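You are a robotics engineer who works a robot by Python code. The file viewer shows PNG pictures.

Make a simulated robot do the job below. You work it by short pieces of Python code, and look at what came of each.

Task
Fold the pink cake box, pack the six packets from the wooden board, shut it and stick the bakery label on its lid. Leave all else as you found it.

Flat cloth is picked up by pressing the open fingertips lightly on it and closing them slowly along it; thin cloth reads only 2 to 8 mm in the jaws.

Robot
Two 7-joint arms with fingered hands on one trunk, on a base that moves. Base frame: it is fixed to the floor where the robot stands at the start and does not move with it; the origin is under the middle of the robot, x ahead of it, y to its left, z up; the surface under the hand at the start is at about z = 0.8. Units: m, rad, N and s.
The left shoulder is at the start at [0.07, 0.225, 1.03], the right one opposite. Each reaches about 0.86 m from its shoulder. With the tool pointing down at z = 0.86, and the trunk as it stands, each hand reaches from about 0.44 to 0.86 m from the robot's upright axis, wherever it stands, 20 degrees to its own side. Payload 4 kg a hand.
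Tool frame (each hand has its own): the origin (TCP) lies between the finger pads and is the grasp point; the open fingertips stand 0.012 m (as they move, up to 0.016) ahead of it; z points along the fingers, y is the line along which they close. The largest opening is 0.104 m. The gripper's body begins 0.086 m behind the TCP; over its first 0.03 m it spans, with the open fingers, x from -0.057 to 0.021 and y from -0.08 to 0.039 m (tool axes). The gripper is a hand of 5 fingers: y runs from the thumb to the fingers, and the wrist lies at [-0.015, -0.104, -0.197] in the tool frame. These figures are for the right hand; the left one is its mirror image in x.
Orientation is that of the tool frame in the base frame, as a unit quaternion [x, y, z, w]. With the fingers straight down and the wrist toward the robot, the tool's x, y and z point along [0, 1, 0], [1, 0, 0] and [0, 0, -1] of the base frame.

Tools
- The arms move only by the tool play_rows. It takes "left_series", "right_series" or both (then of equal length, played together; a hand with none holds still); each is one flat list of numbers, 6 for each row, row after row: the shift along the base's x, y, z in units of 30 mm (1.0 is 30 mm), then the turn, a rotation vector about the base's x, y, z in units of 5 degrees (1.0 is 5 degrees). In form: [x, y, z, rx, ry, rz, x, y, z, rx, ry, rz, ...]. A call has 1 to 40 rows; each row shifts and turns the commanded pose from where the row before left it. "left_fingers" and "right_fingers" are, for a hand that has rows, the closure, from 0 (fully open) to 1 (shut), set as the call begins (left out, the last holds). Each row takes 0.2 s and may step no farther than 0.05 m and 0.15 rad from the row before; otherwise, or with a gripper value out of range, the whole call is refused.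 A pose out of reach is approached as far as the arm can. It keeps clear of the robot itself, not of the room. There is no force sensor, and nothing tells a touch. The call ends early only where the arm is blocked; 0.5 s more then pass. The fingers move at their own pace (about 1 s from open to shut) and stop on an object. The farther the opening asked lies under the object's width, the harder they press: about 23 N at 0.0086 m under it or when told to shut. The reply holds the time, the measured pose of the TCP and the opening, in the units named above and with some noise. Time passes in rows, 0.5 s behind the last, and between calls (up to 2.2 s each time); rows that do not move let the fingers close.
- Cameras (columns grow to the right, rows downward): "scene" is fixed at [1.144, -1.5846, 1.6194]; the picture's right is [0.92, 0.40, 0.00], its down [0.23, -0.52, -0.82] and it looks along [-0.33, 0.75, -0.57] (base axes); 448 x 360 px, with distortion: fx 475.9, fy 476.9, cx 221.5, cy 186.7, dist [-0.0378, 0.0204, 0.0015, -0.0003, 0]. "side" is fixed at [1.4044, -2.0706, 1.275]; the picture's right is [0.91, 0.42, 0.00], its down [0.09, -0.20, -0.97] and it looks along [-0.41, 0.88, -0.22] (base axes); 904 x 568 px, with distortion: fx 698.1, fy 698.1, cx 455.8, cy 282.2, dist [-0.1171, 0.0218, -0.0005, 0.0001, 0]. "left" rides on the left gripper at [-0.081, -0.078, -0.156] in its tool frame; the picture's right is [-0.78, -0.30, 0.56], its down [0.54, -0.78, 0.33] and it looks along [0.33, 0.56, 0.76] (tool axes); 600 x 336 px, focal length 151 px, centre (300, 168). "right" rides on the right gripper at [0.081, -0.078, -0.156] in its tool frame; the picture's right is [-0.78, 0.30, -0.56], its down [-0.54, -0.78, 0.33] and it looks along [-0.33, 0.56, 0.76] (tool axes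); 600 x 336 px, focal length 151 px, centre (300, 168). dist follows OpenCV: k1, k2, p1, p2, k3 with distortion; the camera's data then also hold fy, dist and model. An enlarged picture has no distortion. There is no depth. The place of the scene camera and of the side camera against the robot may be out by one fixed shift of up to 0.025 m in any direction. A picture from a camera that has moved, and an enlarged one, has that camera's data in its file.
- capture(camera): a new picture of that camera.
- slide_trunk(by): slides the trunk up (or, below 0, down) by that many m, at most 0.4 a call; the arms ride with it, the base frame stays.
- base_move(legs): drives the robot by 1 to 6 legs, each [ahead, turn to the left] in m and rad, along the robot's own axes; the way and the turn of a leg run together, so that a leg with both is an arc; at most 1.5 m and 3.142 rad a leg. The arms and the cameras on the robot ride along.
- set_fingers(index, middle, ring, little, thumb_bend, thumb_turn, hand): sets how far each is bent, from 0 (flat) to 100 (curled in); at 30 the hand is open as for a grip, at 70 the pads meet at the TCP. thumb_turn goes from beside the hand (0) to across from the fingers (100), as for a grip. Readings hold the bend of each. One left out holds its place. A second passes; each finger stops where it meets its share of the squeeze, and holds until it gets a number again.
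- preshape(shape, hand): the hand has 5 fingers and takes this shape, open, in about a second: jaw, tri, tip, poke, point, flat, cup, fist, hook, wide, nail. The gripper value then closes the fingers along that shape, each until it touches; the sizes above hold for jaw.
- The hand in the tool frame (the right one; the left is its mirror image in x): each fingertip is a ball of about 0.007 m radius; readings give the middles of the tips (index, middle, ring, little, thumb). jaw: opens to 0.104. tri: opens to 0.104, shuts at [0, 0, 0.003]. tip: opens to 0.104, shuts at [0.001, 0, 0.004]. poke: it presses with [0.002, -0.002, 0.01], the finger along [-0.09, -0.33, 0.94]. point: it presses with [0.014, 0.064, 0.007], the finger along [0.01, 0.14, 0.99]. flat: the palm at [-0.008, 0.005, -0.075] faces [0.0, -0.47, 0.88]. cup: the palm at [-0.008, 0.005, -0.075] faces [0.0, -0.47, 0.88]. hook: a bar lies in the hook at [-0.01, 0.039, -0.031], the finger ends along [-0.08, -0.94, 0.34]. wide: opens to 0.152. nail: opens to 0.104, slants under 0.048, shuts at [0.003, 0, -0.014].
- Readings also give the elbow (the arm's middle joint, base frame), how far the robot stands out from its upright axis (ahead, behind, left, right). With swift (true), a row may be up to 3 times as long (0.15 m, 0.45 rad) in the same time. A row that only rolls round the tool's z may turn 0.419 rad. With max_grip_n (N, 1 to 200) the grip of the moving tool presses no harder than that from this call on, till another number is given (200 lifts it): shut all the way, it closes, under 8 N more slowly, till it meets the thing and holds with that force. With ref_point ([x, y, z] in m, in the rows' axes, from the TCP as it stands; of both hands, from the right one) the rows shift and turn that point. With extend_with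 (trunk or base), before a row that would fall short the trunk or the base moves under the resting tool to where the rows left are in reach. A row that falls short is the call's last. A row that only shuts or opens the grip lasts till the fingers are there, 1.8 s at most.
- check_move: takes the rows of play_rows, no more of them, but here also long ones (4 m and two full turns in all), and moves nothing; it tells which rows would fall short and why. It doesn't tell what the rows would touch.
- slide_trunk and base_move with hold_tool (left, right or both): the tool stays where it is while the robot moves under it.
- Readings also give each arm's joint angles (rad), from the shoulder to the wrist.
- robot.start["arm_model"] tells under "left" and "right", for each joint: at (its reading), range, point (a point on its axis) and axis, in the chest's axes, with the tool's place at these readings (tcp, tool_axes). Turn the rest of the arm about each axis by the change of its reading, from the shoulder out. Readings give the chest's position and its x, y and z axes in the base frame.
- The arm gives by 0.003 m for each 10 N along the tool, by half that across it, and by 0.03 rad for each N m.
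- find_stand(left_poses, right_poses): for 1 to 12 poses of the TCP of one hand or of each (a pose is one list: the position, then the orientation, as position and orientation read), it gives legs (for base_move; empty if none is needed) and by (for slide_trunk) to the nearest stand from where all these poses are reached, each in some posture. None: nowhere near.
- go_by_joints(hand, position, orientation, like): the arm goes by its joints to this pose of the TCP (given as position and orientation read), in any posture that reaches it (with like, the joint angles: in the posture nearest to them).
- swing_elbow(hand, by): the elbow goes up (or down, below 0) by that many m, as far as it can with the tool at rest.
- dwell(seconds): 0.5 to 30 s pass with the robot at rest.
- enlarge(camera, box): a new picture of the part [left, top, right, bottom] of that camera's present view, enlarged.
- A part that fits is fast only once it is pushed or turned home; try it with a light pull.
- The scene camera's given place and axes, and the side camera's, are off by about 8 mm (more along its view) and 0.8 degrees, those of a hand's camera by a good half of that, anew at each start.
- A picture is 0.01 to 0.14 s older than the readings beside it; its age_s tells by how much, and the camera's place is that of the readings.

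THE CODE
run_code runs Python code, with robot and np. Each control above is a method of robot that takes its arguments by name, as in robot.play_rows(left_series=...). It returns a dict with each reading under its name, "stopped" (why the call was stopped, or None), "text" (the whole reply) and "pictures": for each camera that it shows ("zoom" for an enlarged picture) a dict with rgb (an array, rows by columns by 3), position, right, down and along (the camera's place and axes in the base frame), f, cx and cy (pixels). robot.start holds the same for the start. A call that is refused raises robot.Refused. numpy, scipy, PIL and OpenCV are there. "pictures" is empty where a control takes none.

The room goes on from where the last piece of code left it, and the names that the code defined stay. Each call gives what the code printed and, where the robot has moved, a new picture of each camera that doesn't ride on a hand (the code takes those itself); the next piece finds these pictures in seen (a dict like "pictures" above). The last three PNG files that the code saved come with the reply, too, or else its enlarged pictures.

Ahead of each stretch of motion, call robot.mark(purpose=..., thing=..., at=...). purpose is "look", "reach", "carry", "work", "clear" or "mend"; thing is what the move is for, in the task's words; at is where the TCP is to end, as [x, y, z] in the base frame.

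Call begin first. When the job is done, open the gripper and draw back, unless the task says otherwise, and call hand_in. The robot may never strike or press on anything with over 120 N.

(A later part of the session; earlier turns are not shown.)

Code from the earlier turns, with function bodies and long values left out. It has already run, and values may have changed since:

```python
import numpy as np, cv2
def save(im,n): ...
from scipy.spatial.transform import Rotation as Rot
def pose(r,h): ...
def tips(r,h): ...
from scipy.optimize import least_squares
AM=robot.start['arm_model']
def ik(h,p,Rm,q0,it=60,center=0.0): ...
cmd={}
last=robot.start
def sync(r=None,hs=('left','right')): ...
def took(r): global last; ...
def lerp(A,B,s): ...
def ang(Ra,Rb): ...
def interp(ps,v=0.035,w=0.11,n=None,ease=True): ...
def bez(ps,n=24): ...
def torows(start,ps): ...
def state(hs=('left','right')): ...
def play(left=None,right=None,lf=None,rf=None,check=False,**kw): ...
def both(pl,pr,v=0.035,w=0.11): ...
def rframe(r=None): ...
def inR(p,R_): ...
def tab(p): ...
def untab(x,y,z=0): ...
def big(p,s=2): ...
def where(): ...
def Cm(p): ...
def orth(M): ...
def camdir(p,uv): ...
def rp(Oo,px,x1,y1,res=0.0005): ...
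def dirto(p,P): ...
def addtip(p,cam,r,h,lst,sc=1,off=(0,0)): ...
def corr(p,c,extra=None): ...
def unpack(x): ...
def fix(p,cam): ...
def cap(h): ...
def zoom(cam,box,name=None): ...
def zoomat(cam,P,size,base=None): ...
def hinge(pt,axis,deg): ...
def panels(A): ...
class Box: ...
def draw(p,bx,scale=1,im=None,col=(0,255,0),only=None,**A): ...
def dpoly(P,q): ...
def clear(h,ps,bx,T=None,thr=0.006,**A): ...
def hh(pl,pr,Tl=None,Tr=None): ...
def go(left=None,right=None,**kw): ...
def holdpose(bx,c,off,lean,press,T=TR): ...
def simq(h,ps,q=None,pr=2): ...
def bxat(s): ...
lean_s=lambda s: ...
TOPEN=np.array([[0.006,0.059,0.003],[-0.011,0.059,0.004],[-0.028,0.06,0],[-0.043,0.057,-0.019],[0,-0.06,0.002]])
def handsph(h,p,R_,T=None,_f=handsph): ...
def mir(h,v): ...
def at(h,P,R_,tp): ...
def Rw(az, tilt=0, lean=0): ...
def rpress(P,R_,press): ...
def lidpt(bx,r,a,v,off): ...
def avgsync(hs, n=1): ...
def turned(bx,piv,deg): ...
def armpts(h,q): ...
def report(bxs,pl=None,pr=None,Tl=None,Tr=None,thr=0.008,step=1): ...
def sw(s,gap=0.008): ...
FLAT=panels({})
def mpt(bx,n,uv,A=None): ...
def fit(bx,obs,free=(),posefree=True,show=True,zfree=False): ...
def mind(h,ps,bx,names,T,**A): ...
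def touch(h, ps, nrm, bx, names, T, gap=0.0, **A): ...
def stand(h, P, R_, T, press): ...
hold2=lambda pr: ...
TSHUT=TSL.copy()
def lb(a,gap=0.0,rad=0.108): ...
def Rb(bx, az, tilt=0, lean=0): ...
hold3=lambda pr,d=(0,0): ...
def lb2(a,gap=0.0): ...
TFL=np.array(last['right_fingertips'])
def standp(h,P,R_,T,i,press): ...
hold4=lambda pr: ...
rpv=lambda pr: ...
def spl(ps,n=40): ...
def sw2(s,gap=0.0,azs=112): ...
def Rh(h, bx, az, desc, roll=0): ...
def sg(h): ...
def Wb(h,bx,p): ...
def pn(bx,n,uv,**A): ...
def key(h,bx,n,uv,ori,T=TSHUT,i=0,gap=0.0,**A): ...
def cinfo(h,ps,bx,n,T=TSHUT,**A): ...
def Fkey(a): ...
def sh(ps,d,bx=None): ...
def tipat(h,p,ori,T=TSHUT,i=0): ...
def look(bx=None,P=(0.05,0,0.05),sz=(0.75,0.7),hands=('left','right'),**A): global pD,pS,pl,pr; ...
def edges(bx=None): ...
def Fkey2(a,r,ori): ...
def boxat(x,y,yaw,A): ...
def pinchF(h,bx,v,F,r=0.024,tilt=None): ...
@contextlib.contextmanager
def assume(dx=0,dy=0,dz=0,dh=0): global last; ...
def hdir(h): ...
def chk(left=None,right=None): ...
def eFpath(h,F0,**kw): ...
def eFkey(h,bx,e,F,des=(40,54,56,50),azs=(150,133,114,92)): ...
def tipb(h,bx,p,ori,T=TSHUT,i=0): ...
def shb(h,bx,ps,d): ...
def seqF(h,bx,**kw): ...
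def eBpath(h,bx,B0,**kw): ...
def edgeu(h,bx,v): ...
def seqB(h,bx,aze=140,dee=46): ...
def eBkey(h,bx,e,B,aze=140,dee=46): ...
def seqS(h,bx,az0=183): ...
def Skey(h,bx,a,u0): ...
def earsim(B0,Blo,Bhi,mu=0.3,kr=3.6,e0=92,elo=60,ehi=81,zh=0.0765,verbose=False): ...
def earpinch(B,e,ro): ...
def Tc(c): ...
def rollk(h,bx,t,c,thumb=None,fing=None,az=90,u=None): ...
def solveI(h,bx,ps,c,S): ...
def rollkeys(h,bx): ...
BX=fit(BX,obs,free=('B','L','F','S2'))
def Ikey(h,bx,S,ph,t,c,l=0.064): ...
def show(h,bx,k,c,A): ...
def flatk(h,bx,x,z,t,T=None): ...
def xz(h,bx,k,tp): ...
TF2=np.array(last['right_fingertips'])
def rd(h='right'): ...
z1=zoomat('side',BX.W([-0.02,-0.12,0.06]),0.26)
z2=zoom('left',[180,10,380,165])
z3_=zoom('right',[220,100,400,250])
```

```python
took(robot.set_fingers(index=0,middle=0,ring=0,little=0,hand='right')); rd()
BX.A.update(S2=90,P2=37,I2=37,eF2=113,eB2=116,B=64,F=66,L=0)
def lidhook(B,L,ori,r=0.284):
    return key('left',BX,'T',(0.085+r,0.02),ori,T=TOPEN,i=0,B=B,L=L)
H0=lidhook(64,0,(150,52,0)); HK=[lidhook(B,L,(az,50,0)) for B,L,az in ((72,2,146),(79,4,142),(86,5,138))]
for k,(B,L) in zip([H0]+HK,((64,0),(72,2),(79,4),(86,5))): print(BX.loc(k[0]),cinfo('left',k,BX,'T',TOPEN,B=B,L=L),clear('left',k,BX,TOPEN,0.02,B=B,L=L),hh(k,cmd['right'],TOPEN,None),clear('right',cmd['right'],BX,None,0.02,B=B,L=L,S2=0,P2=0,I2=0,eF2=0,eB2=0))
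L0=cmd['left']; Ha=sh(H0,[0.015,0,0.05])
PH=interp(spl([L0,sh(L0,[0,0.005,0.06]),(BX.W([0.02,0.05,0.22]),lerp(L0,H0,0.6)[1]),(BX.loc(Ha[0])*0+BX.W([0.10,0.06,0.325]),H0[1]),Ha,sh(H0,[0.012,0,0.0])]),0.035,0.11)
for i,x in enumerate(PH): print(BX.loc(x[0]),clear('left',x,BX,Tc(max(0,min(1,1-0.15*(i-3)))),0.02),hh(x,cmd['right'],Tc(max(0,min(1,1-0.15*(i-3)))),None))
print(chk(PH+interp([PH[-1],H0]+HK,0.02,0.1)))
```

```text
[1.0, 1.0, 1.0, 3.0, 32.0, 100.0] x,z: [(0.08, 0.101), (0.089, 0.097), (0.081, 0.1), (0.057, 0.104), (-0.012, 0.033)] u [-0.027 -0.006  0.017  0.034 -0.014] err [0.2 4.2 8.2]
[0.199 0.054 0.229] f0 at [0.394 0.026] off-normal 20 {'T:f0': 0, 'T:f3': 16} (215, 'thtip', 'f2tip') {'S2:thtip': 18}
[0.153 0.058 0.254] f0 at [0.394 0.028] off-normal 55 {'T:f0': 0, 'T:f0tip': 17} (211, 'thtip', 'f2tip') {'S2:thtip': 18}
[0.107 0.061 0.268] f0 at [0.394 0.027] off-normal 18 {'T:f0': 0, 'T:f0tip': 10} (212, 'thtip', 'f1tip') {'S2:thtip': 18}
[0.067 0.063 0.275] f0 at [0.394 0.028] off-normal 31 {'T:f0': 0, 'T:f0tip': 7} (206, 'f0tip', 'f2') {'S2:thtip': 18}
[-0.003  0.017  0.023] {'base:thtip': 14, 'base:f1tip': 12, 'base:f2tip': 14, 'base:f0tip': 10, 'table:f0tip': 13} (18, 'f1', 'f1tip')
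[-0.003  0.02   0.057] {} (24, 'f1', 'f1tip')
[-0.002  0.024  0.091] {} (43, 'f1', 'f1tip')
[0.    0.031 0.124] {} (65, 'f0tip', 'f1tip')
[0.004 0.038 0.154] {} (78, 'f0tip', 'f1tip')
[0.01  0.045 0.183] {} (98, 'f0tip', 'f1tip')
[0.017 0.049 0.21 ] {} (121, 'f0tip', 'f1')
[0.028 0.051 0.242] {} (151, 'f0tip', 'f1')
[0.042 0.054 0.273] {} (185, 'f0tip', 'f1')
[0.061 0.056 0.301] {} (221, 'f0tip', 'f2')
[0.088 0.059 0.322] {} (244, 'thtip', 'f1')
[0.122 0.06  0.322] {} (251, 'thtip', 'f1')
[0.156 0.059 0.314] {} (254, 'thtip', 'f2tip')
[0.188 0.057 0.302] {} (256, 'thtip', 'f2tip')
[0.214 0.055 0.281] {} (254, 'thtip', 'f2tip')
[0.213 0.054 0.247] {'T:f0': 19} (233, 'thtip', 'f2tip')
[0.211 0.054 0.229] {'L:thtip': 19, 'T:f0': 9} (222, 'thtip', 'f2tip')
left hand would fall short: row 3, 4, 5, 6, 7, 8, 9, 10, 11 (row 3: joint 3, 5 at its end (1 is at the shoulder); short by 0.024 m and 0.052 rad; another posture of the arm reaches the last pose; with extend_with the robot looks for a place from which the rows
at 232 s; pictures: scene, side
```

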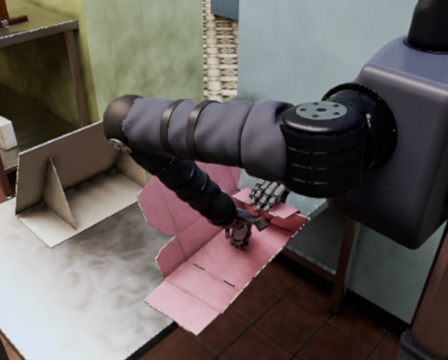

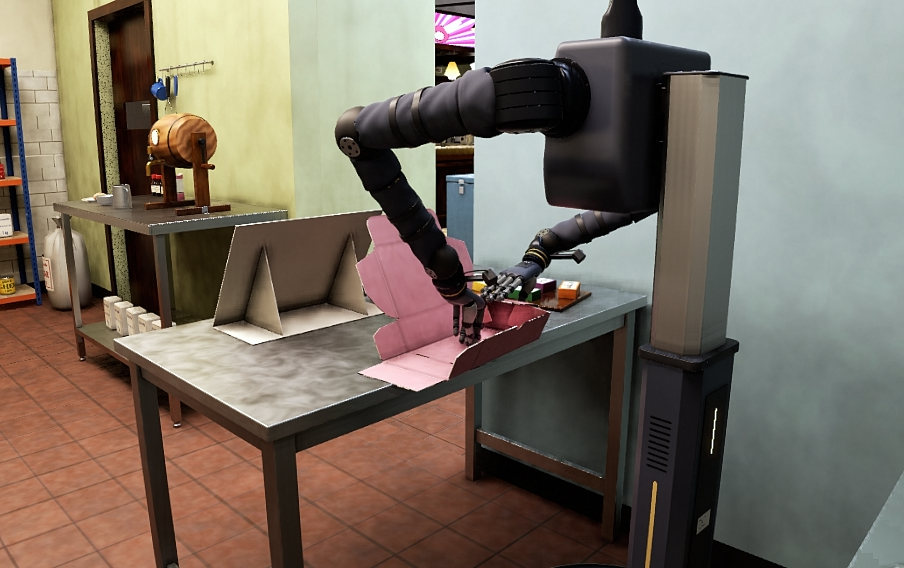

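```python
import inspect
names=['Rh','Wb','tipb','tipat','sh','shb','at','key','cinfo','stand','pinchF','eFkey','seqF','eBkey','seqB','Skey','seqS','rollk','rollkeys','Ikey','flatk','xz','rd','lidhook','Tc','cmd','last','took','sync','state','pose','tips','where','rframe','lerp','interp','bez','spl','both','chk','play','go','clear','hh','report','fk','ik','simq','assume','hdir','look','Box','boxat','fit','turned','mpt','pn','edges','edgeu','cap','zoom','zoomat','proj','ray','onz','tri','rectF','overlay','big','save','draw','tab','untab']
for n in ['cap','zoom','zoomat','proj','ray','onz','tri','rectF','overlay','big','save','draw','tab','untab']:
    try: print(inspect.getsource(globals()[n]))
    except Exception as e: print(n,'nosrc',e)
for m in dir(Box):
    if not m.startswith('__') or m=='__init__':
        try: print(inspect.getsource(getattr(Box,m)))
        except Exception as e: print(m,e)
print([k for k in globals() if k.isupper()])
look(BX)
```

```text
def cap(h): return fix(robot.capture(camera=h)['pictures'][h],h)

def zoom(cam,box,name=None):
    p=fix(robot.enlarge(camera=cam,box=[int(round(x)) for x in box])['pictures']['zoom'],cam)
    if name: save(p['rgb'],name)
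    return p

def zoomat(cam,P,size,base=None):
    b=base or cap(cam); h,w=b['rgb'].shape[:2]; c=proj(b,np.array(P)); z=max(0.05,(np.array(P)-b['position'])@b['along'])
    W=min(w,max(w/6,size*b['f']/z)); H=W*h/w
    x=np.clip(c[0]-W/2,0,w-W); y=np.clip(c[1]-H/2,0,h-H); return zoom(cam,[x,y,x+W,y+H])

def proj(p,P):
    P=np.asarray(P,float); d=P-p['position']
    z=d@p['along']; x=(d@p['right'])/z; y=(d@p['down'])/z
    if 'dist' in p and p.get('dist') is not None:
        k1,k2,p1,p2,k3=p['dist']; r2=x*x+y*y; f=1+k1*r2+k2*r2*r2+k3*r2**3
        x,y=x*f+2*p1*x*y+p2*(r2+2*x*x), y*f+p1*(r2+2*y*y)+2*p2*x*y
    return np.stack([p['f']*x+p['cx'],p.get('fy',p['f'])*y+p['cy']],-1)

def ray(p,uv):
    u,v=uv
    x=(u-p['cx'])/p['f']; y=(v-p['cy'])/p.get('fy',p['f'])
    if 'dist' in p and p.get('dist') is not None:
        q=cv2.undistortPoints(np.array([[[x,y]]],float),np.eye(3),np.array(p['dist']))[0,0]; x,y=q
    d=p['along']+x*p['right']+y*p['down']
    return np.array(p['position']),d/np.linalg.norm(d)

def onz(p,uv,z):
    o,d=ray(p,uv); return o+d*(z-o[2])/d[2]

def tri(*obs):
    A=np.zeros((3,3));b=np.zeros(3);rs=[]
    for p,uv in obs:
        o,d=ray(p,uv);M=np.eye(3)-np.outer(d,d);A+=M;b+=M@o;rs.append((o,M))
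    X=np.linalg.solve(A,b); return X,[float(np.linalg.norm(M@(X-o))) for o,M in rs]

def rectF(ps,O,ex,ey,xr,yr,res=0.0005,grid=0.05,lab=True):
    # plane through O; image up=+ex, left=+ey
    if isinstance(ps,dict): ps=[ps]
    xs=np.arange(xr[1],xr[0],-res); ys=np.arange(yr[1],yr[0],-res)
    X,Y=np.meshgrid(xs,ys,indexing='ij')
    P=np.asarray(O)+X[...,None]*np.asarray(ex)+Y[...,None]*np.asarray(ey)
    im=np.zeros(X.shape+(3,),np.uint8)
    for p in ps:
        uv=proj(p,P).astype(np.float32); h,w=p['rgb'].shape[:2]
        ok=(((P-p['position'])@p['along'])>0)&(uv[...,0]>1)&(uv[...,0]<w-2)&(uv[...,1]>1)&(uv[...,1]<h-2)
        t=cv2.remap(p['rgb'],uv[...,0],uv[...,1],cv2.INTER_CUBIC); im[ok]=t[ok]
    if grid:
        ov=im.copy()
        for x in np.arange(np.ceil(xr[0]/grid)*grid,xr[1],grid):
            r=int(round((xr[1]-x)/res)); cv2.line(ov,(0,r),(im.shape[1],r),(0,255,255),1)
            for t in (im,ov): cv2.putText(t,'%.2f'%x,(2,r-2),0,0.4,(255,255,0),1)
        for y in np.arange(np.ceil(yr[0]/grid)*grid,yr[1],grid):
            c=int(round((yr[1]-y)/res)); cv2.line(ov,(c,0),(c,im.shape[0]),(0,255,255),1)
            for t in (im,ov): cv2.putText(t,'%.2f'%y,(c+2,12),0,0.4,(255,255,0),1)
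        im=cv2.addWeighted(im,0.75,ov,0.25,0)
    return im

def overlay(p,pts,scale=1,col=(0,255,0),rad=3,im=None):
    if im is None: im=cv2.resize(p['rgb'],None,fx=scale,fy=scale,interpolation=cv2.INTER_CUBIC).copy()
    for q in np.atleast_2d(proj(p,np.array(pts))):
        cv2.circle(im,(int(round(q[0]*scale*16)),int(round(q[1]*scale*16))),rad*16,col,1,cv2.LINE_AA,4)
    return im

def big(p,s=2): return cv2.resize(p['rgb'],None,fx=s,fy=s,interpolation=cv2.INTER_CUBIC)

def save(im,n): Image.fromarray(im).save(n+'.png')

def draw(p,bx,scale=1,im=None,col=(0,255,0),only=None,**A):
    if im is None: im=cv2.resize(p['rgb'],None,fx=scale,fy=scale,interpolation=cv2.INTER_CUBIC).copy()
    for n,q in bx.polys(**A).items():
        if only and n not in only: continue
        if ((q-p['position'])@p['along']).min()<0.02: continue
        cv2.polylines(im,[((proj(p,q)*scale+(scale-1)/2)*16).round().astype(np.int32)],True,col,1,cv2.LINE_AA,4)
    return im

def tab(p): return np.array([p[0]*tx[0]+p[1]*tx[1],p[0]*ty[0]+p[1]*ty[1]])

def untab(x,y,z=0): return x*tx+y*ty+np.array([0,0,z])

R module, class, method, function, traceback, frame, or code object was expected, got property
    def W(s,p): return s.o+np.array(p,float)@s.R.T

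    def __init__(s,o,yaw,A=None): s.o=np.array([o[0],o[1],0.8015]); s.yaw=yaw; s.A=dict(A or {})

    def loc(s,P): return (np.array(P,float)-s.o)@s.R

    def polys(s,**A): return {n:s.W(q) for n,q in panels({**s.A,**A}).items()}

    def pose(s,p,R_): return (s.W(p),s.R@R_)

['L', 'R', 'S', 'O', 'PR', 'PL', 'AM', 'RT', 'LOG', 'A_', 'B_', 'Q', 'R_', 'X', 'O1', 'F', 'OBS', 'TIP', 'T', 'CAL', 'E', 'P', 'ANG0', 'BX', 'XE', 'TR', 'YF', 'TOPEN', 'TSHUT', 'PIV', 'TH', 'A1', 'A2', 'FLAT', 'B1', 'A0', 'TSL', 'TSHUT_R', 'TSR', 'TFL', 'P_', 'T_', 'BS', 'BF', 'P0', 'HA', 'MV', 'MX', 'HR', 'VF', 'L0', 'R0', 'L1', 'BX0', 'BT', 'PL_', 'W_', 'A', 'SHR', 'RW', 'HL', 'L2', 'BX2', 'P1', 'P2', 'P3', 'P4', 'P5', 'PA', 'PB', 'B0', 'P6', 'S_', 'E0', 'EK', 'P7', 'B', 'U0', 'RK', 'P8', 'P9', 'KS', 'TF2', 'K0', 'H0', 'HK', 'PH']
at 232 s; pictures: a.png, b.png, c.png
```

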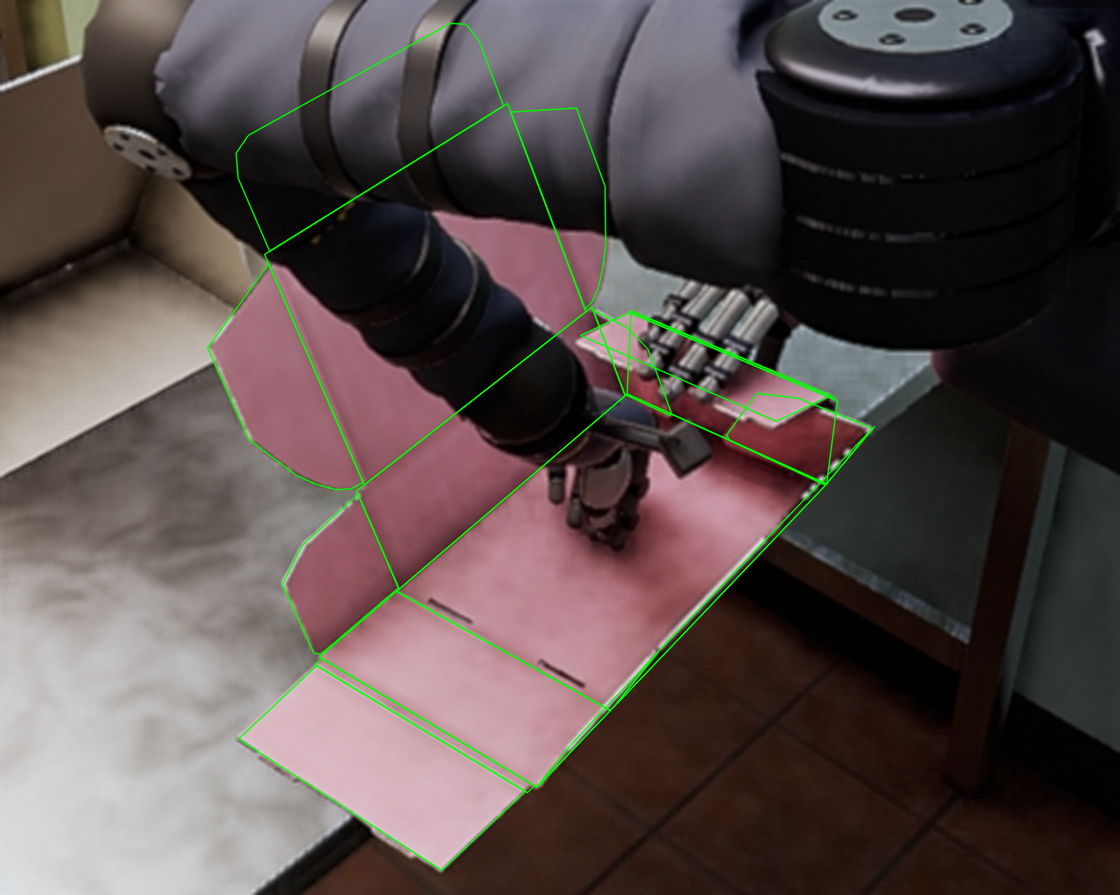

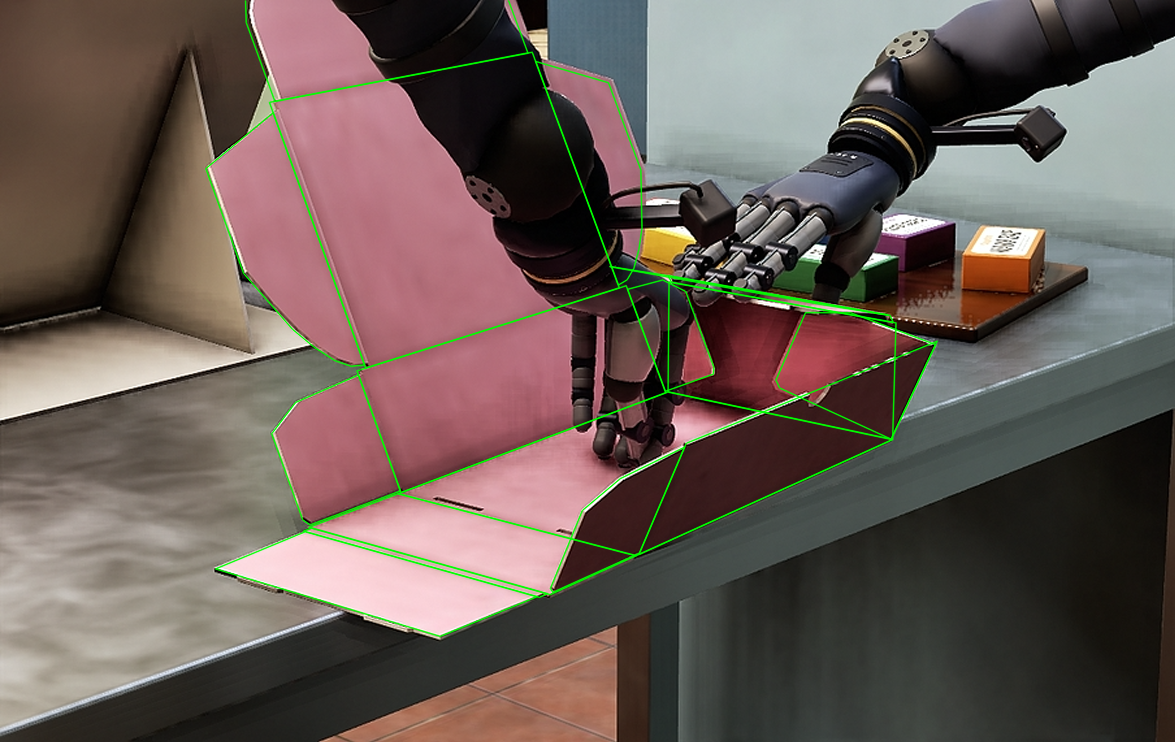

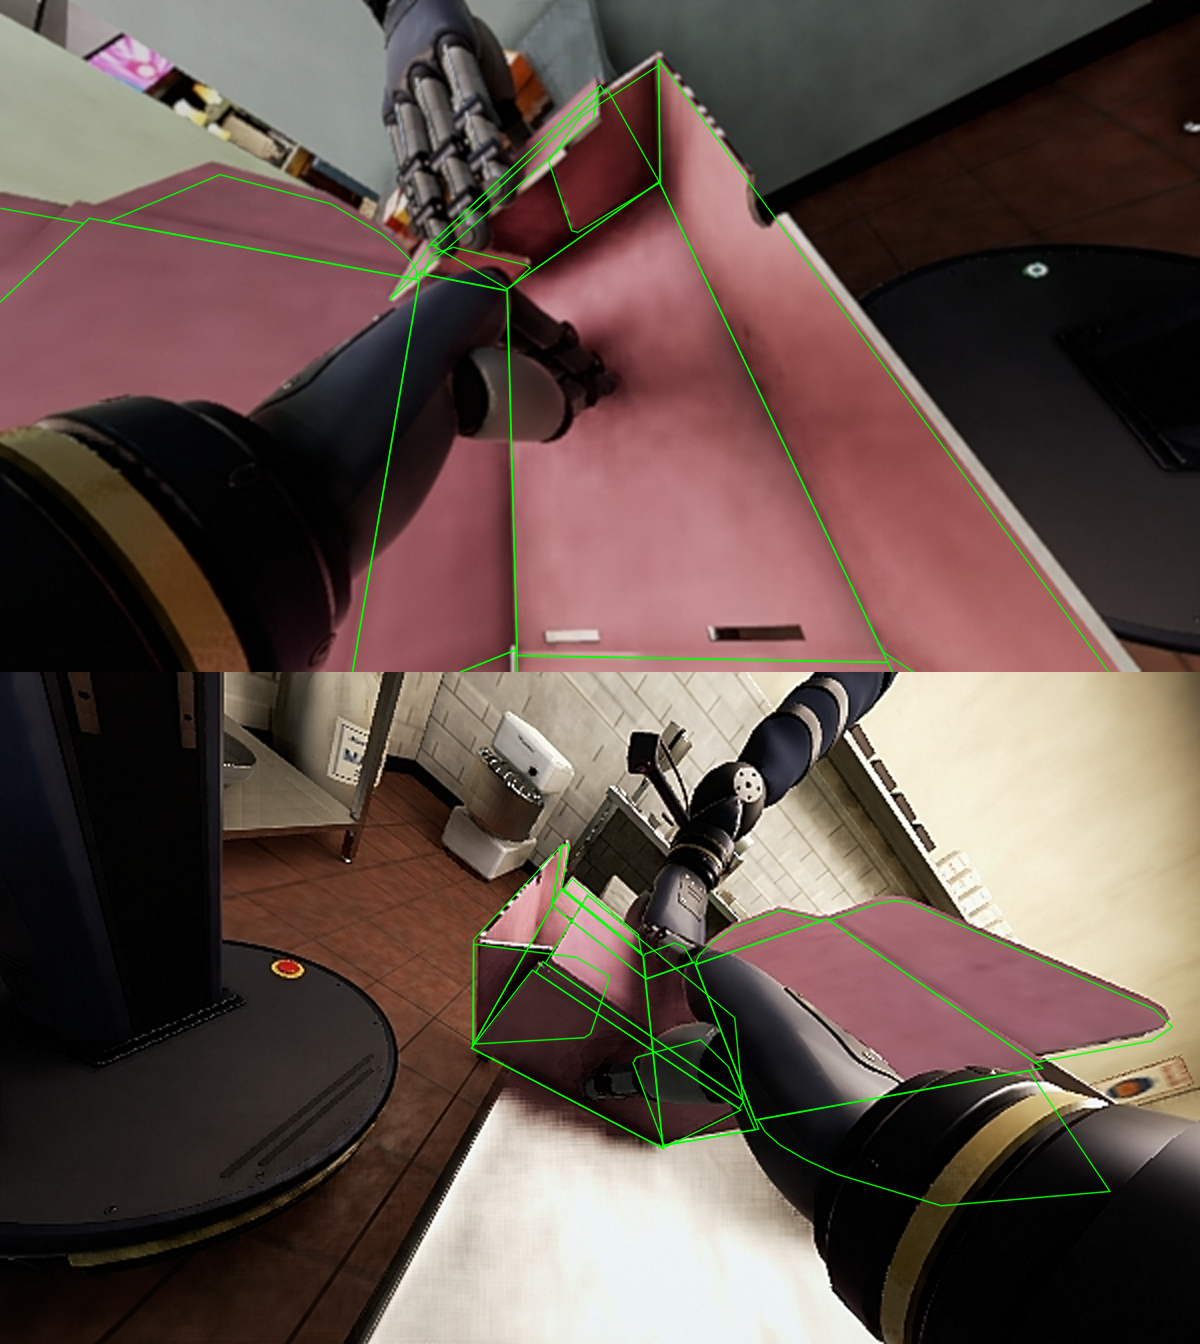

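```python
for k,v in FLAT.items(): print(k,v[:,:2].round(4).tolist())
print('TOPEN',TOPEN,'TSHUT',TSHUT,'TFL',TFL,'TF2',TF2,sep='\n')
print(AM['left']['range']); print(AM['right']['range'])
print({k:v for k,v in last.items() if k not in ('pictures','text')})
for nm,ps in (('cmdL',cmd['left']),('H0',H0),('HK',HK)):
    if isinstance(ps,list):
        for p in ps: print(nm,BX.loc(p[0]))
    else: print(nm,BX.loc(ps[0]))
print(len(PH))
```

```text
base [[-0.085, -0.1325], [0.085, -0.1325], [0.085, 0.1325], [-0.085, 0.1325]]
F [[-0.085, -0.13], [-0.085, 0.13], [-0.1595, 0.13], [-0.1595, -0.13]]
B [[0.085, -0.13], [0.085, 0.13], [0.1595, 0.13], [0.1595, -0.13]]
L [[0.1595, -0.1225], [0.1595, 0.1225], [0.3245, 0.1225], [0.3245, -0.1225]]
T [[0.3245, -0.118], [0.3245, 0.118], [0.374, 0.118], [0.388, 0.112], [0.394, 0.098], [0.394, -0.098], [0.388, -0.112], [0.374, -0.118]]
eF1 [[-0.086, 0.13], [-0.086, 0.205], [-0.09, 0.209], [-0.1405, 0.209], [-0.153, 0.184], [-0.157, 0.13]]
eB1 [[0.086, 0.13], [0.086, 0.205], [0.09, 0.209], [0.1405, 0.209], [0.153, 0.184], [0.157, 0.13]]
S1 [[-0.085, 0.1325], [0.085, 0.1325], [0.085, 0.2065], [-0.085, 0.2065]]
P1 [[-0.083, 0.2065], [0.083, 0.2065], [0.083, 0.213], [-0.083, 0.213]]
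I1 [[-0.0815, 0.213], [0.0815, 0.213], [0.078, 0.285], [-0.078, 0.285]]
W1 [[0.1615, 0.1225], [0.163, 0.133], [0.169, 0.144], [0.18, 0.156], [0.193, 0.167], [0.231, 0.188], [0.294, 0.188], [0.318, 0.1225]]
eF2 [[-0.086, -0.13], [-0.086, -0.205], [-0.09, -0.209], [-0.1405, -0.209], [-0.153, -0.184], [-0.157, -0.13]]
eB2 [[0.086, -0.13], [0.086, -0.205], [0.09, -0.209], [0.1405, -0.209], [0.153, -0.184], [0.157, -0.13]]
S2 [[-0.085, -0.1325], [0.085, -0.1325], [0.085, -0.2065], [-0.085, -0.2065]]
P2 [[-0.083, -0.2065], [0.083, -0.2065], [0.083, -0.213], [-0.083, -0.213]]
I2 [[-0.0815, -0.213], [0.0815, -0.213], [0.078, -0.285], [-0.078, -0.285]]
W2 [[0.1615, -0.1225], [0.163, -0.133], [0.169, -0.144], [0.18, -0.156], [0.193, -0.167], [0.231, -0.188], [0.294, -0.188], [0.318, -0.1225]]
TOPEN
[[ 0.006  0.059  0.003]
 [-0.011  0.059  0.004]
 [-0.028  0.06   0.   ]
 [-0.043  0.057 -0.019]
 [ 0.    -0.06   0.002]]
TSHUT
[[ 0.007  0.003  0.004]
 [-0.012  0.002  0.003]
 [-0.027  0.004  0.001]
 [-0.042  0.004 -0.012]
 [-0.001  0.001  0.   ]]
TFL
[[ 0.011  0.095 -0.023]
 [-0.011  0.103 -0.015]
 [-0.033  0.094 -0.019]
 [-0.054  0.073 -0.032]
 [ 0.044  0.054 -0.045]]
TF2
[[ 0.01   0.096 -0.025]
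 [-0.015  0.102 -0.018]
 [-0.033  0.097 -0.024]
 [-0.053  0.076 -0.037]
 [ 0.001 -0.036  0.005]]
[[-1.15192, 2.96706], [-0.40143, 2.56563], [-2.56563, 2.56563], [0.03491, 2.51327], [-2.86234, 2.86234], [-2.00713, 2.00713], [-3.00197, 3.00197]]
[[-1.15192, 2.96706], [-0.40143, 2.56563], [-2.56563, 2.56563], [0.03491, 2.51327], [-2.86234, 2.86234], [-2.00713, 2.00713], [-3.00197, 3.00197]]
{'stopped': None, 't': 231.9, 'left_position': [0.8396, -0.7116, 0.8134], 'left_orientation': [0.037, 0.999, 0.006, 0.001], 'left_gripper_width': 0.0001, 'left_shape': 'jaw', 'left_bend': [72.0, 71.0, 71.0, 71.0, 74.0, 100.0], 'left_fingertips': [[-0.0057, -0.0006, 0.0036], [0.0121, 0.0016, 0.0033], [0.0269, 0.0032, 0.0002], [0.0432, 0.0068, -0.0124], [0.0024, 0.0039, 0.0001]], 'left_joint angles': [1.443, 0.258, -2.536, 1.728, 2.831, 0.288, -1.304], 'left_elbow': [0.7387, -0.973, 1.264], 'right_position': [0.8863, -0.5716, 0.8468], 'right_orientation': [0.976, -0.112, -0.022, 0.186], 'right_gripper_width': 0.0998, 'right_shape': 'fingers', 'right_bend': [1.0, 1.0, 1.0, 3.0, 32.0, 100.0], 'right_fingertips': [[0.0109, 0.0944, -0.0225], [-0.0105, 0.1019, -0.0158], [-0.0332, 0.0958, -0.0214], [-0.0505, 0.0746, -0.0334], [-0.0019, -0.0157, 0.0065]], 'right_joint angles': [0.602, 0.843, -1.216, 1.494, -0.981, 0.911, 1.415], 'right_elbow': [1.1806, -0.3352, 1.1312], 'trunk travel left (down, up)': [-0.815, 0.125], 'robot x, y, heading': [1.2036, -0.8431, 2.77], 'stands out': [0.479, 0.27, 0.371, 0.533], 'chest position': [1.2061, -0.8414, 1.3207], 'chest axes': [[-0.931, 0.3649, 0.0017], [-0.3649, -0.931, -0.001], [0.0013, -0.0016, 1.0]]}
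cmdL [-0.003  0.015  0.005]
H0 [0.199 0.054 0.229]
HK [0.153 0.058 0.254]
HK [0.107 0.061 0.268]
HK [0.067 0.063 0.275]
17
at 232 s; pictures: none, as the robot has not moved
```

```python
def orio(h,R_,bx=None):
    bx=bx or BX
    f=lambda x: Rot.from_matrix(Rh(h,bx,*x)@R_.T).as_rotvec()
    return min((least_squares(f,[a,40,0]) for a in (90,180)),key=lambda s:s.cost).x.round(1)
print('cmd',orio('left',cmd['left'][1]),'H0',orio('left',H0[1]),[orio('left',k[1]) for k in HK])
print('hdir',hdir('left'))
for d in ([0,0,0.12],[-0.02,0.03,0.12],[-0.03,0.05,0.15],[0,0.05,0.2],[-0.02,0.05,0.25]):
    P=interp([cmd['left'],sh(cmd['left'],[0,0,0.02]),sh(cmd['left'],d)])
    print(d,chk(P)); q=simq('left',P,pr=20)
qR=np.array(last['right_joint angles'])
print('from mirrored right config')
simq('left',[sh(H0,[0.02,0,0.08]),H0]+HK,q=[1.0,0.5,-1.5,1.5,-0.5,-0.3,1.5],pr=1)
```

```text
cmd [98.8 62.   0. ] H0 [150.  52.   0.] [array([146.,  50.,   0.]), array([142.,  50.,   0.]), array([138.,  50.,   0.])]
hdir (np.float64(77.0), np.float64(55.0))
[0, 0, 0.12] left hand would fall short: row 3 (row 3: joint 3, 5 at its end (1 is at the shoulder); short by 0.011 m and 0.017 rad; another posture of the arm reaches the last pose; with extend_with the robot looks for a place from which the rows are in reach)
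0 [ 1.5   0.22 -2.55  1.76  2.79  0.31 -1.2 ] 0.03 0.02 elb [0.392 0.286 1.28 ] wr [0.374 0.109 1.025] 0.439
4 [ 1.84  0.2  -2.55  2.02  2.84  0.31 -1.07] 0.071 0.02 elb [0.388 0.28  1.391] wr [0.371 0.098 1.14 ] 0.374
[-0.02, 0.03, 0.12] left hand would fall short: row 3, 5 (row 3: joint 3, 5 at its end (1 is at the shoulder); short by 0.022 m and 0.017 rad; another posture of the arm reaches the last pose; with extend_with the robot looks for a place from which the rows are in reach)
0 [ 1.5   0.22 -2.55  1.76  2.79  0.31 -1.2 ] 0.031 0.02 elb [0.392 0.287 1.28 ] wr [0.374 0.109 1.026] 0.439
4 [ 1.83  0.3  -2.55  2.13  2.84  0.36 -1.2 ] 0.093 0.02 elb [0.382 0.312 1.387] wr [0.349 0.122 1.143] 0.347
[-0.03, 0.05, 0.15] left hand would fall short: row 3, 5 (row 3: joint 3, 5 at its end (1 is at the shoulder); short by 0.023 m and 0.017 rad; another posture of the arm reaches the last pose; with extend_with the robot looks for a place from which the rows are in reach)
0 [ 1.5   0.22 -2.55  1.76  2.79  0.31 -1.2 ] 0.031 0.02 elb [0.392 0.287 1.281] wr [0.374 0.109 1.027] 0.439
5 [ 1.94  0.37 -2.55  2.25  2.84  0.36 -1.22] 0.12 0.02 elb [0.367 0.332 1.417] wr [0.335 0.135 1.179] 0.314
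[0, 0.05, 0.2] left hand would fall short: row 3, 5, 6 (row 3: joint 3, 5 at its end (1 is at the shoulder); short by 0.024 m and 0.017 rad; another posture of the arm reaches the last pose; with extend_with the robot looks for a place from which the rows are in reach)
0 [ 1.5   0.22 -2.55  1.76  2.79  0.31 -1.2 ] 0.031 0.02 elb [0.392 0.287 1.282] wr [0.374 0.109 1.028] 0.438
6 [ 2.13  0.36 -2.55  2.24  2.73  0.2  -0.96] 0.125 0.02 elb [0.343 0.331 1.474] wr [0.36  0.134 1.234] 0.316
[-0.02, 0.05, 0.25] left hand would fall short: row 3, 5, 7, 8 (row 3: joint 3, 5 at its end (1 is at the shoulder); short by 0.022 m and 0.017 rad; another posture of the arm reaches the last pose; with extend_with the robot looks for a place from which the rows are in reach)
0 [ 1.5   0.22 -2.55  1.76  2.79  0.31 -1.2 ] 0.031 0.02 elb [0.392 0.287 1.281] wr [0.374 0.109 1.026] 0.439
8 [ 2.33  0.33 -2.55  2.36  2.63  0.18 -0.75] 0.126 0.02 elb [0.311 0.322 1.525] wr [0.334 0.132 1.281] 0.283
from mirrored right config
0 [ 1.58  0.7  -1.69  1.85  0.85 -0.93  1.04] 0.0 0.66 elb [0.335 0.423 1.32 ] wr [0.479 0.15  1.287] 0.418
1 [ 1.24  0.7  -1.51  1.87  0.6  -0.97  1.03] 0.0 0.65 elb [0.32  0.423 1.235] wr [0.459 0.147 1.207] 0.413
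2 [ 1.13  0.78 -1.37  2.07  0.56 -1.06  0.97] 0.0 0.45 elb [0.297 0.442 1.217] wr [0.412 0.154 1.226] 0.362
3 [ 1.05  0.82 -1.28  2.22  0.58 -1.12  0.93] 0.0 0.29 elb [0.281 0.454 1.208] wr [0.372 0.159 1.241] 0.32
4 [ 0.99  0.86 -1.23  2.35  0.58 -1.16  0.89] 0.0 0.17 elb [0.266 0.462 1.2  ] wr [0.338 0.164 1.247] 0.285
at 232 s; pictures: scene, side
```

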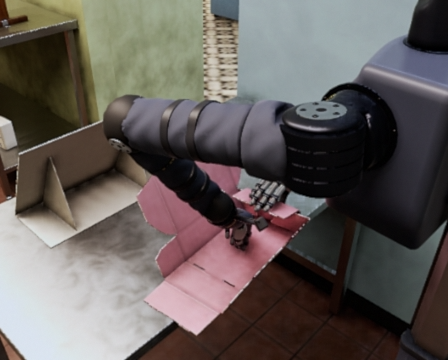

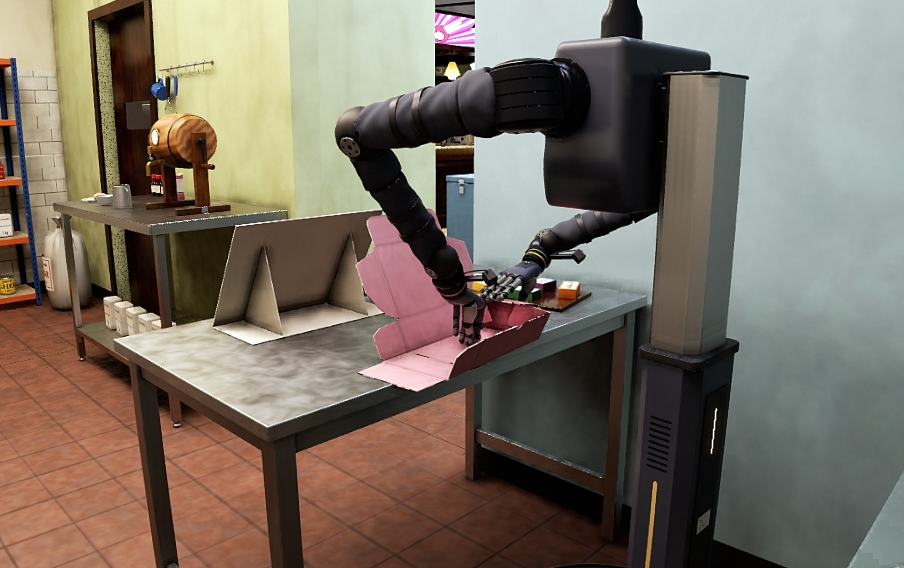

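```python
c0=cmd['left']
def tcpb(h,p,ori,bx=None): bx=bx or BX; return (Wb(h,bx,p),Rh(h,bx,*ori))
for az,de,ro in ((110,50,0),(120,45,0),(100,45,0),(130,55,0),(90,50,0),(140,50,0),(110,35,0)):
    P=interp([c0,sh(c0,[0,0,0.012]),tcpb('left',(-0.003,0.03,0.05),((az+99)/2,(62+de)/2,ro/2)),tcpb('left',(0.0,0.06,0.2),(az,de,ro))])
    t=chk(P); print((az,de,ro),len(P),t[:150]); 
    q=np.array(last['left_joint angles']); o,Q=rframe(); zc=last['chest position'][2]
    for p,R_ in P: q,e,_=ik('left',Q.T@(p-o)-[0,0,zc],Q.T@R_,q,center=0.1,it=30)
    print('   ',q.round(2),round(e,3))
```

```text
(110, 50, 0) 8 every row is in reach
    [ 1.9   0.63 -2.55  2.29  2.84  0.45 -1.24] 0.025
(120, 45, 0) 8 every row is in reach
    [ 1.77  0.71 -2.5   2.36  2.84  0.69 -1.27] 0.0
(100, 45, 0) 8 every row is in reach
    [ 1.85  0.72 -2.55  2.22  2.35  0.25 -0.95] 0.007
(130, 55, 0) 9 left hand would fall short: row 5, 6, 7, 8 (row 5: joint 3, 5 at its end (1 is at the shoulder); short by 0.032 m and 0.07 rad; another posture of the
    [ 2.06  0.28 -2.55  2.43  2.84  0.87 -0.81] 0.213
(90, 50, 0) 7 every row is in reach
    [ 1.72  0.8  -2.3   2.14  1.55 -0.15 -0.27] 0.0
(140, 50, 0) 10 left hand would fall short: row 6, 7, 8, 9 (row 6: joint 3, 5 at its end (1 is at the shoulder); short by 0.022 m and 0.052 rad; another posture of th
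    [ 1.89  0.36 -2.55  2.47  2.84  1.15 -0.9 ] 0.174
(110, 35, 0) 9 every row is in reach
    [ 1.52  0.95 -2.29  2.27  2.44  0.38 -1.25] 0.0
at 232 s; pictures: scene, side
```

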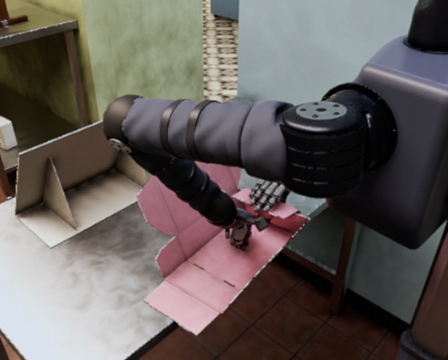

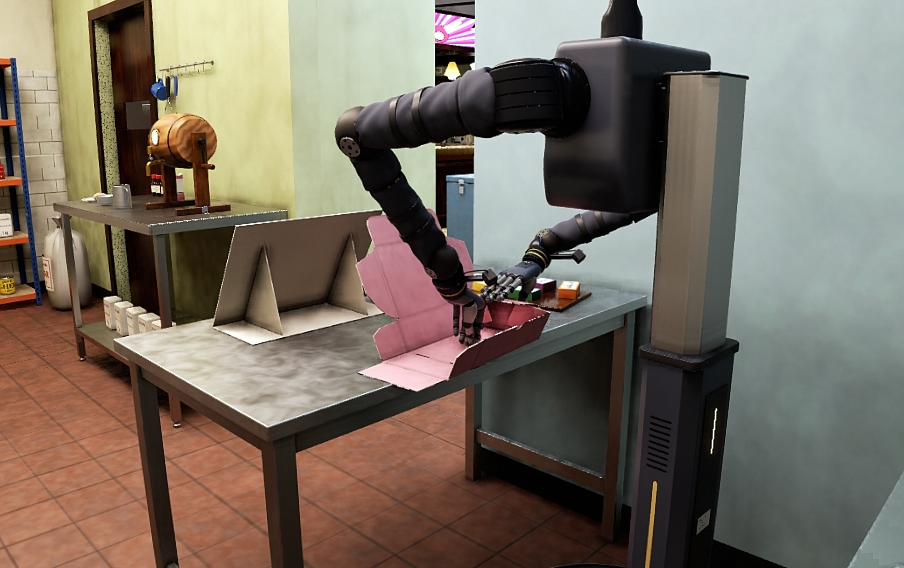

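```python
Hup=sh(H0,[0.028,0,0.075])
for o1,o2 in (((90,50,0),(120,55,0)),((85,52,0),(115,60,0)),((80,55,0),(110,62,0)),((90,45,0),(115,55,0)),((88,58,0),(115,65,0))):
    P=interp(spl([c0,sh(c0,[0,0,0.012]),tcpb('left',(-0.003,0.03,0.06),((o1[0]+99)/2,(62+o1[1])/2,0)),tcpb('left',(0.02,0.055,0.2),o1),tcpb('left',(0.11,0.055,0.33),o2),Hup,H0]))+interp([H0]+HK,v=0.02)
    t=chk(P); print(o1,o2,len(P),t[:150])
    simq('left',P,pr=3)
```

```text
(90, 50, 0) (120, 55, 0) 28 left hand would fall short: row 9, 10, 11, 12, 14, 16 (row 9: joint 3, 5 at its end (1 is at the shoulder); short by 0.012 m and 0.035 rad; another po
0 [ 1.5   0.23 -2.55  1.76  2.75  0.31 -1.18] 0.027 0.02 elb [0.391 0.29  1.28 ] wr [0.374 0.113 1.026] 0.438
3 [ 1.71  0.48 -2.55  1.99  2.25  0.19 -0.85] 0.011 0.02 elb [0.367 0.369 1.347] wr [0.38  0.173 1.106] 0.381
6 [ 1.26  0.93 -1.63  2.11  1.45 -0.57 -0.26] 0.0 0.4 elb [0.271 0.479 1.255] wr [0.397 0.2   1.197] 0.35
9 [ 1.16  0.87 -1.18  2.14  1.26 -0.98  0.17] 0.0 0.38 elb [0.281 0.466 1.237] wr [0.41  0.189 1.294] 0.343
12 [ 1.19  0.76 -1.14  1.99  1.05 -1.1   0.46] 0.0 0.52 elb [0.306 0.44  1.236] wr [0.448 0.174 1.309] 0.382
15 [ 1.16  0.65 -1.15  1.81  0.77 -1.15  0.72] 0.0 0.7 elb [0.325 0.409 1.218] wr [0.488 0.153 1.284] 0.426
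18 [ 0.94  0.64 -1.13  1.87  0.55 -1.11  0.79] 0.0 0.65 elb [0.297 0.409 1.166] wr [0.459 0.147 1.207] 0.413
21 [ 0.89  0.7  -1.08  2.04  0.54 -1.16  0.78] 0.0 0.48 elb [0.281 0.424 1.162] wr [0.42  0.153 1.223] 0.37
24 [ 0.87  0.76 -1.07  2.21  0.57 -1.2   0.79] 0.0 0.3 elb [0.268 0.441 1.167] wr [0.375 0.158 1.24 ] 0.323
27 [ 0.86  0.82 -1.09  2.35  0.58 -1.21  0.8 ] 0.0 0.17 elb [0.257 0.454 1.172] wr [0.338 0.164 1.247] 0.285
(85, 52, 0) (115, 60, 0) 29 every row is in reach
0 [ 1.5   0.23 -2.55  1.76  2.75  0.3  -1.18] 0.029 0.02 elb [0.392 0.29  1.281] wr [0.375 0.112 1.026] 0.439
3 [ 1.72  0.47 -2.55  1.97  2.09  0.12 -0.71] 0.004 0.02 elb [0.369 0.364 1.349] wr [0.388 0.171 1.106] 0.388
6 [ 1.13  0.9  -1.44  2.07  1.52 -0.75 -0.42] 0.0 0.45 elb [0.271 0.47  1.227] wr [0.411 0.194 1.201] 0.362
9 [ 1.16  0.82 -1.15  2.07  1.37 -1.08  0.04] 0.0 0.44 elb [0.293 0.453 1.233] wr [0.427 0.182 1.301] 0.36
12 [ 1.23  0.75 -1.16  1.96  1.17 -1.14  0.33] 0.0 0.55 elb [0.313 0.436 1.244] wr [0.457 0.171 1.319] 0.39
15 [ 1.19  0.67 -1.16  1.82  0.89 -1.13  0.6 ] 0.0 0.7 elb [0.324 0.415 1.229] wr [0.49  0.161 1.295] 0.426
18 [ 1.    0.65 -1.15  1.86  0.6  -1.11  0.79] 0.0 0.66 elb [0.305 0.41  1.18 ] wr [0.467 0.148 1.222] 0.416
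21 [ 0.9   0.68 -1.09  1.97  0.54 -1.14  0.78] 0.0 0.54 elb [0.287 0.418 1.162] wr [0.435 0.15  1.216] 0.387
24 [ 0.88  0.74 -1.07  2.16  0.56 -1.19  0.79] 0.0 0.36 elb [0.272 0.435 1.165] wr [0.39  0.157 1.234] 0.338
27 [ 0.86  0.81 -1.08  2.32  0.58 -1.21  0.8 ] 0.0 0.19 elb [0.259 0.451 1.171] wr [0.345 0.163 1.246] 0.292
28 [ 0.86  0.82 -1.09  2.35  0.58 -1.21  0.8 ] 0.0 0.17 elb [0.257 0.454 1.172] wr [0.338 0.164 1.247] 0.285
(80, 55, 0) (110, 62, 0) 30 every row is in reach
0 [ 1.5   0.23 -2.55  1.76  2.75  0.3  -1.18] 0.03 0.02 elb [0.392 0.289 1.281] wr [0.375 0.111 1.027] 0.439
3 [ 1.71  0.43 -2.54  1.94  1.97  0.07 -0.61] 0.0 0.02 elb [0.373 0.354 1.347] wr [0.395 0.163 1.103] 0.396
6 [ 1.05  0.84 -1.34  2.02  1.56 -0.89 -0.54] 0.0 0.49 elb [0.276 0.458 1.208] wr [0.423 0.185 1.2  ] 0.375
9 [ 1.15  0.79 -1.13  2.03  1.44 -1.13 -0.11] 0.0 0.48 elb [0.298 0.446 1.228] wr [0.438 0.178 1.3  ] 0.372
12 [ 1.25  0.74 -1.15  1.94  1.27 -1.16  0.2 ] 0.0 0.58 elb [0.316 0.433 1.247] wr [0.462 0.171 1.324] 0.396
15 [ 1.21  0.68 -1.16  1.82  1.   -1.12  0.47] 0.0 0.69 elb [0.323 0.42  1.235] wr [0.489 0.166 1.304] 0.423
18 [ 1.09  0.65 -1.16  1.83  0.68 -1.14  0.77] 0.0 0.68 elb [0.317 0.409 1.201] wr [0.479 0.15  1.255] 0.422
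21 [ 0.92  0.65 -1.11  1.9   0.55 -1.12  0.78] 0.0 0.61 elb [0.293 0.411 1.163] wr [0.451 0.148 1.21 ] 0.405
24 [ 0.88  0.72 -1.07  2.1   0.55 -1.17  0.78] 0.0 0.41 elb [0.276 0.43  1.163] wr [0.404 0.155 1.229] 0.354
27 [ 0.87  0.79 -1.08  2.27  0.57 -1.21  0.8 ] 0.0 0.24 elb [0.263 0.446 1.169] wr [0.36  0.16  1.243] 0.307
29 [ 0.86  0.82 -1.09  2.35  0.58 -1.21  0.8 ] 0.0 0.17 elb [0.257 0.454 1.172] wr [0.338 0.164 1.247] 0.285
(90, 45, 0) (115, 55, 0) 29 every row is in reach
0 [ 1.49  0.24 -2.55  1.76  2.74  0.31 -1.18] 0.026 0.02 elb [0.391 0.292 1.279] wr [0.374 0.114 1.025] 0.438
3 [ 1.62  0.56 -2.49  1.97  2.14  0.17 -0.83] 0.0 0.08 elb [0.357 0.39  1.32 ] wr [0.376 0.184 1.087] 0.387
6 [ 1.06  0.96 -1.46  2.09  1.54 -0.57 -0.48] 0.0 0.43 elb [0.25  0.484 1.222] wr [0.396 0.214 1.176] 0.357
9 [ 1.07  0.88 -1.11  2.12  1.33 -0.95  0.01] 0.0 0.39 elb [0.271 0.467 1.22 ] wr [0.414 0.198 1.281] 0.347
12 [ 1.17  0.77 -1.11  1.99  1.14 -1.09  0.32] 0.0 0.52 elb [0.302 0.443 1.231] wr [0.449 0.18  1.311] 0.382
15 [ 1.16  0.67 -1.13  1.83  0.87 -1.12  0.59] 0.0 0.69 elb [0.321 0.416 1.222] wr [0.488 0.163 1.293] 0.423
18 [ 0.99  0.65 -1.14  1.86  0.59 -1.12  0.78] 0.0 0.66 elb [0.305 0.409 1.178] wr [0.467 0.148 1.222] 0.416
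21 [ 0.9   0.67 -1.09  1.97  0.54 -1.14  0.78] 0.0 0.54 elb [0.286 0.417 1.161] wr [0.435 0.15  1.216] 0.387
24 [ 0.87  0.74 -1.07  2.16  0.56 -1.19  0.79] 0.0 0.36 elb [0.272 0.435 1.164] wr [0.39  0.157 1.234] 0.338
27 [ 0.86  0.81 -1.08  2.32  0.58 -1.21  0.8 ] 0.0 0.19 elb [0.259 0.451 1.171] wr [0.345 0.163 1.246] 0.292
28 [ 0.86  0.82 -1.09  2.35  0.58 -1.21  0.8 ] 0.0 0.17 elb [0.257 0.454 1.172] wr [0.338 0.164 1.247] 0.285
(88, 58, 0) (115, 65, 0) 29 every row is in reach
0 [ 1.5   0.23 -2.55  1.76  2.76  0.3  -1.19] 0.031 0.02 elb [0.392 0.288 1.282] wr [0.375 0.111 1.027] 0.438
3 [ 1.79  0.37 -2.55  1.99  2.44  0.17 -0.93] 0.058 0.02 elb [0.378 0.333 1.374] wr [0.389 0.141 1.13 ] 0.381
6 [ 1.51  0.83 -1.86  2.09  1.49 -0.61 -0.18] 0.0 0.43 elb [0.306 0.456 1.302] wr [0.408 0.175 1.215] 0.357
9 [ 1.31  0.78 -1.28  2.04  1.39 -1.11  0.11] 0.0 0.47 elb [0.31  0.445 1.262] wr [0.434 0.165 1.313] 0.369
12 [ 1.31  0.72 -1.23  1.91  1.2  -1.17  0.35] 0.0 0.6 elb [0.323 0.429 1.259] wr [0.466 0.161 1.325] 0.401
15 [ 1.22  0.66 -1.19  1.8   0.9  -1.13  0.61] 0.0 0.71 elb [0.327 0.414 1.235] wr [0.493 0.158 1.297] 0.429
18 [ 1.01  0.65 -1.16  1.86  0.6  -1.11  0.8 ] 0.0 0.66 elb [0.306 0.41  1.181] wr [0.467 0.148 1.222] 0.416
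21 [ 0.91  0.68 -1.1   1.97  0.54 -1.14  0.78] 0.0 0.54 elb [0.287 0.418 1.162] wr [0.435 0.15  1.216] 0.387
24 [ 0.88  0.74 -1.07  2.16  0.56 -1.19  0.79] 0.0 0.36 elb [0.272 0.436 1.165] wr [0.39  0.157 1.234] 0.338
27 [ 0.86  0.81 -1.08  2.32  0.58 -1.21  0.8 ] 0.0 0.19 elb [0.259 0.451 1.171] wr [0.345 0.163 1.246] 0.292
28 [ 0.86  0.82 -1.09  2.35  0.58 -1.21  0.8 ] 0.0 0.17 elb [0.257 0.454 1.172] wr [0.338 0.164 1.247] 0.285
at 232 s; pictures: scene, side
```

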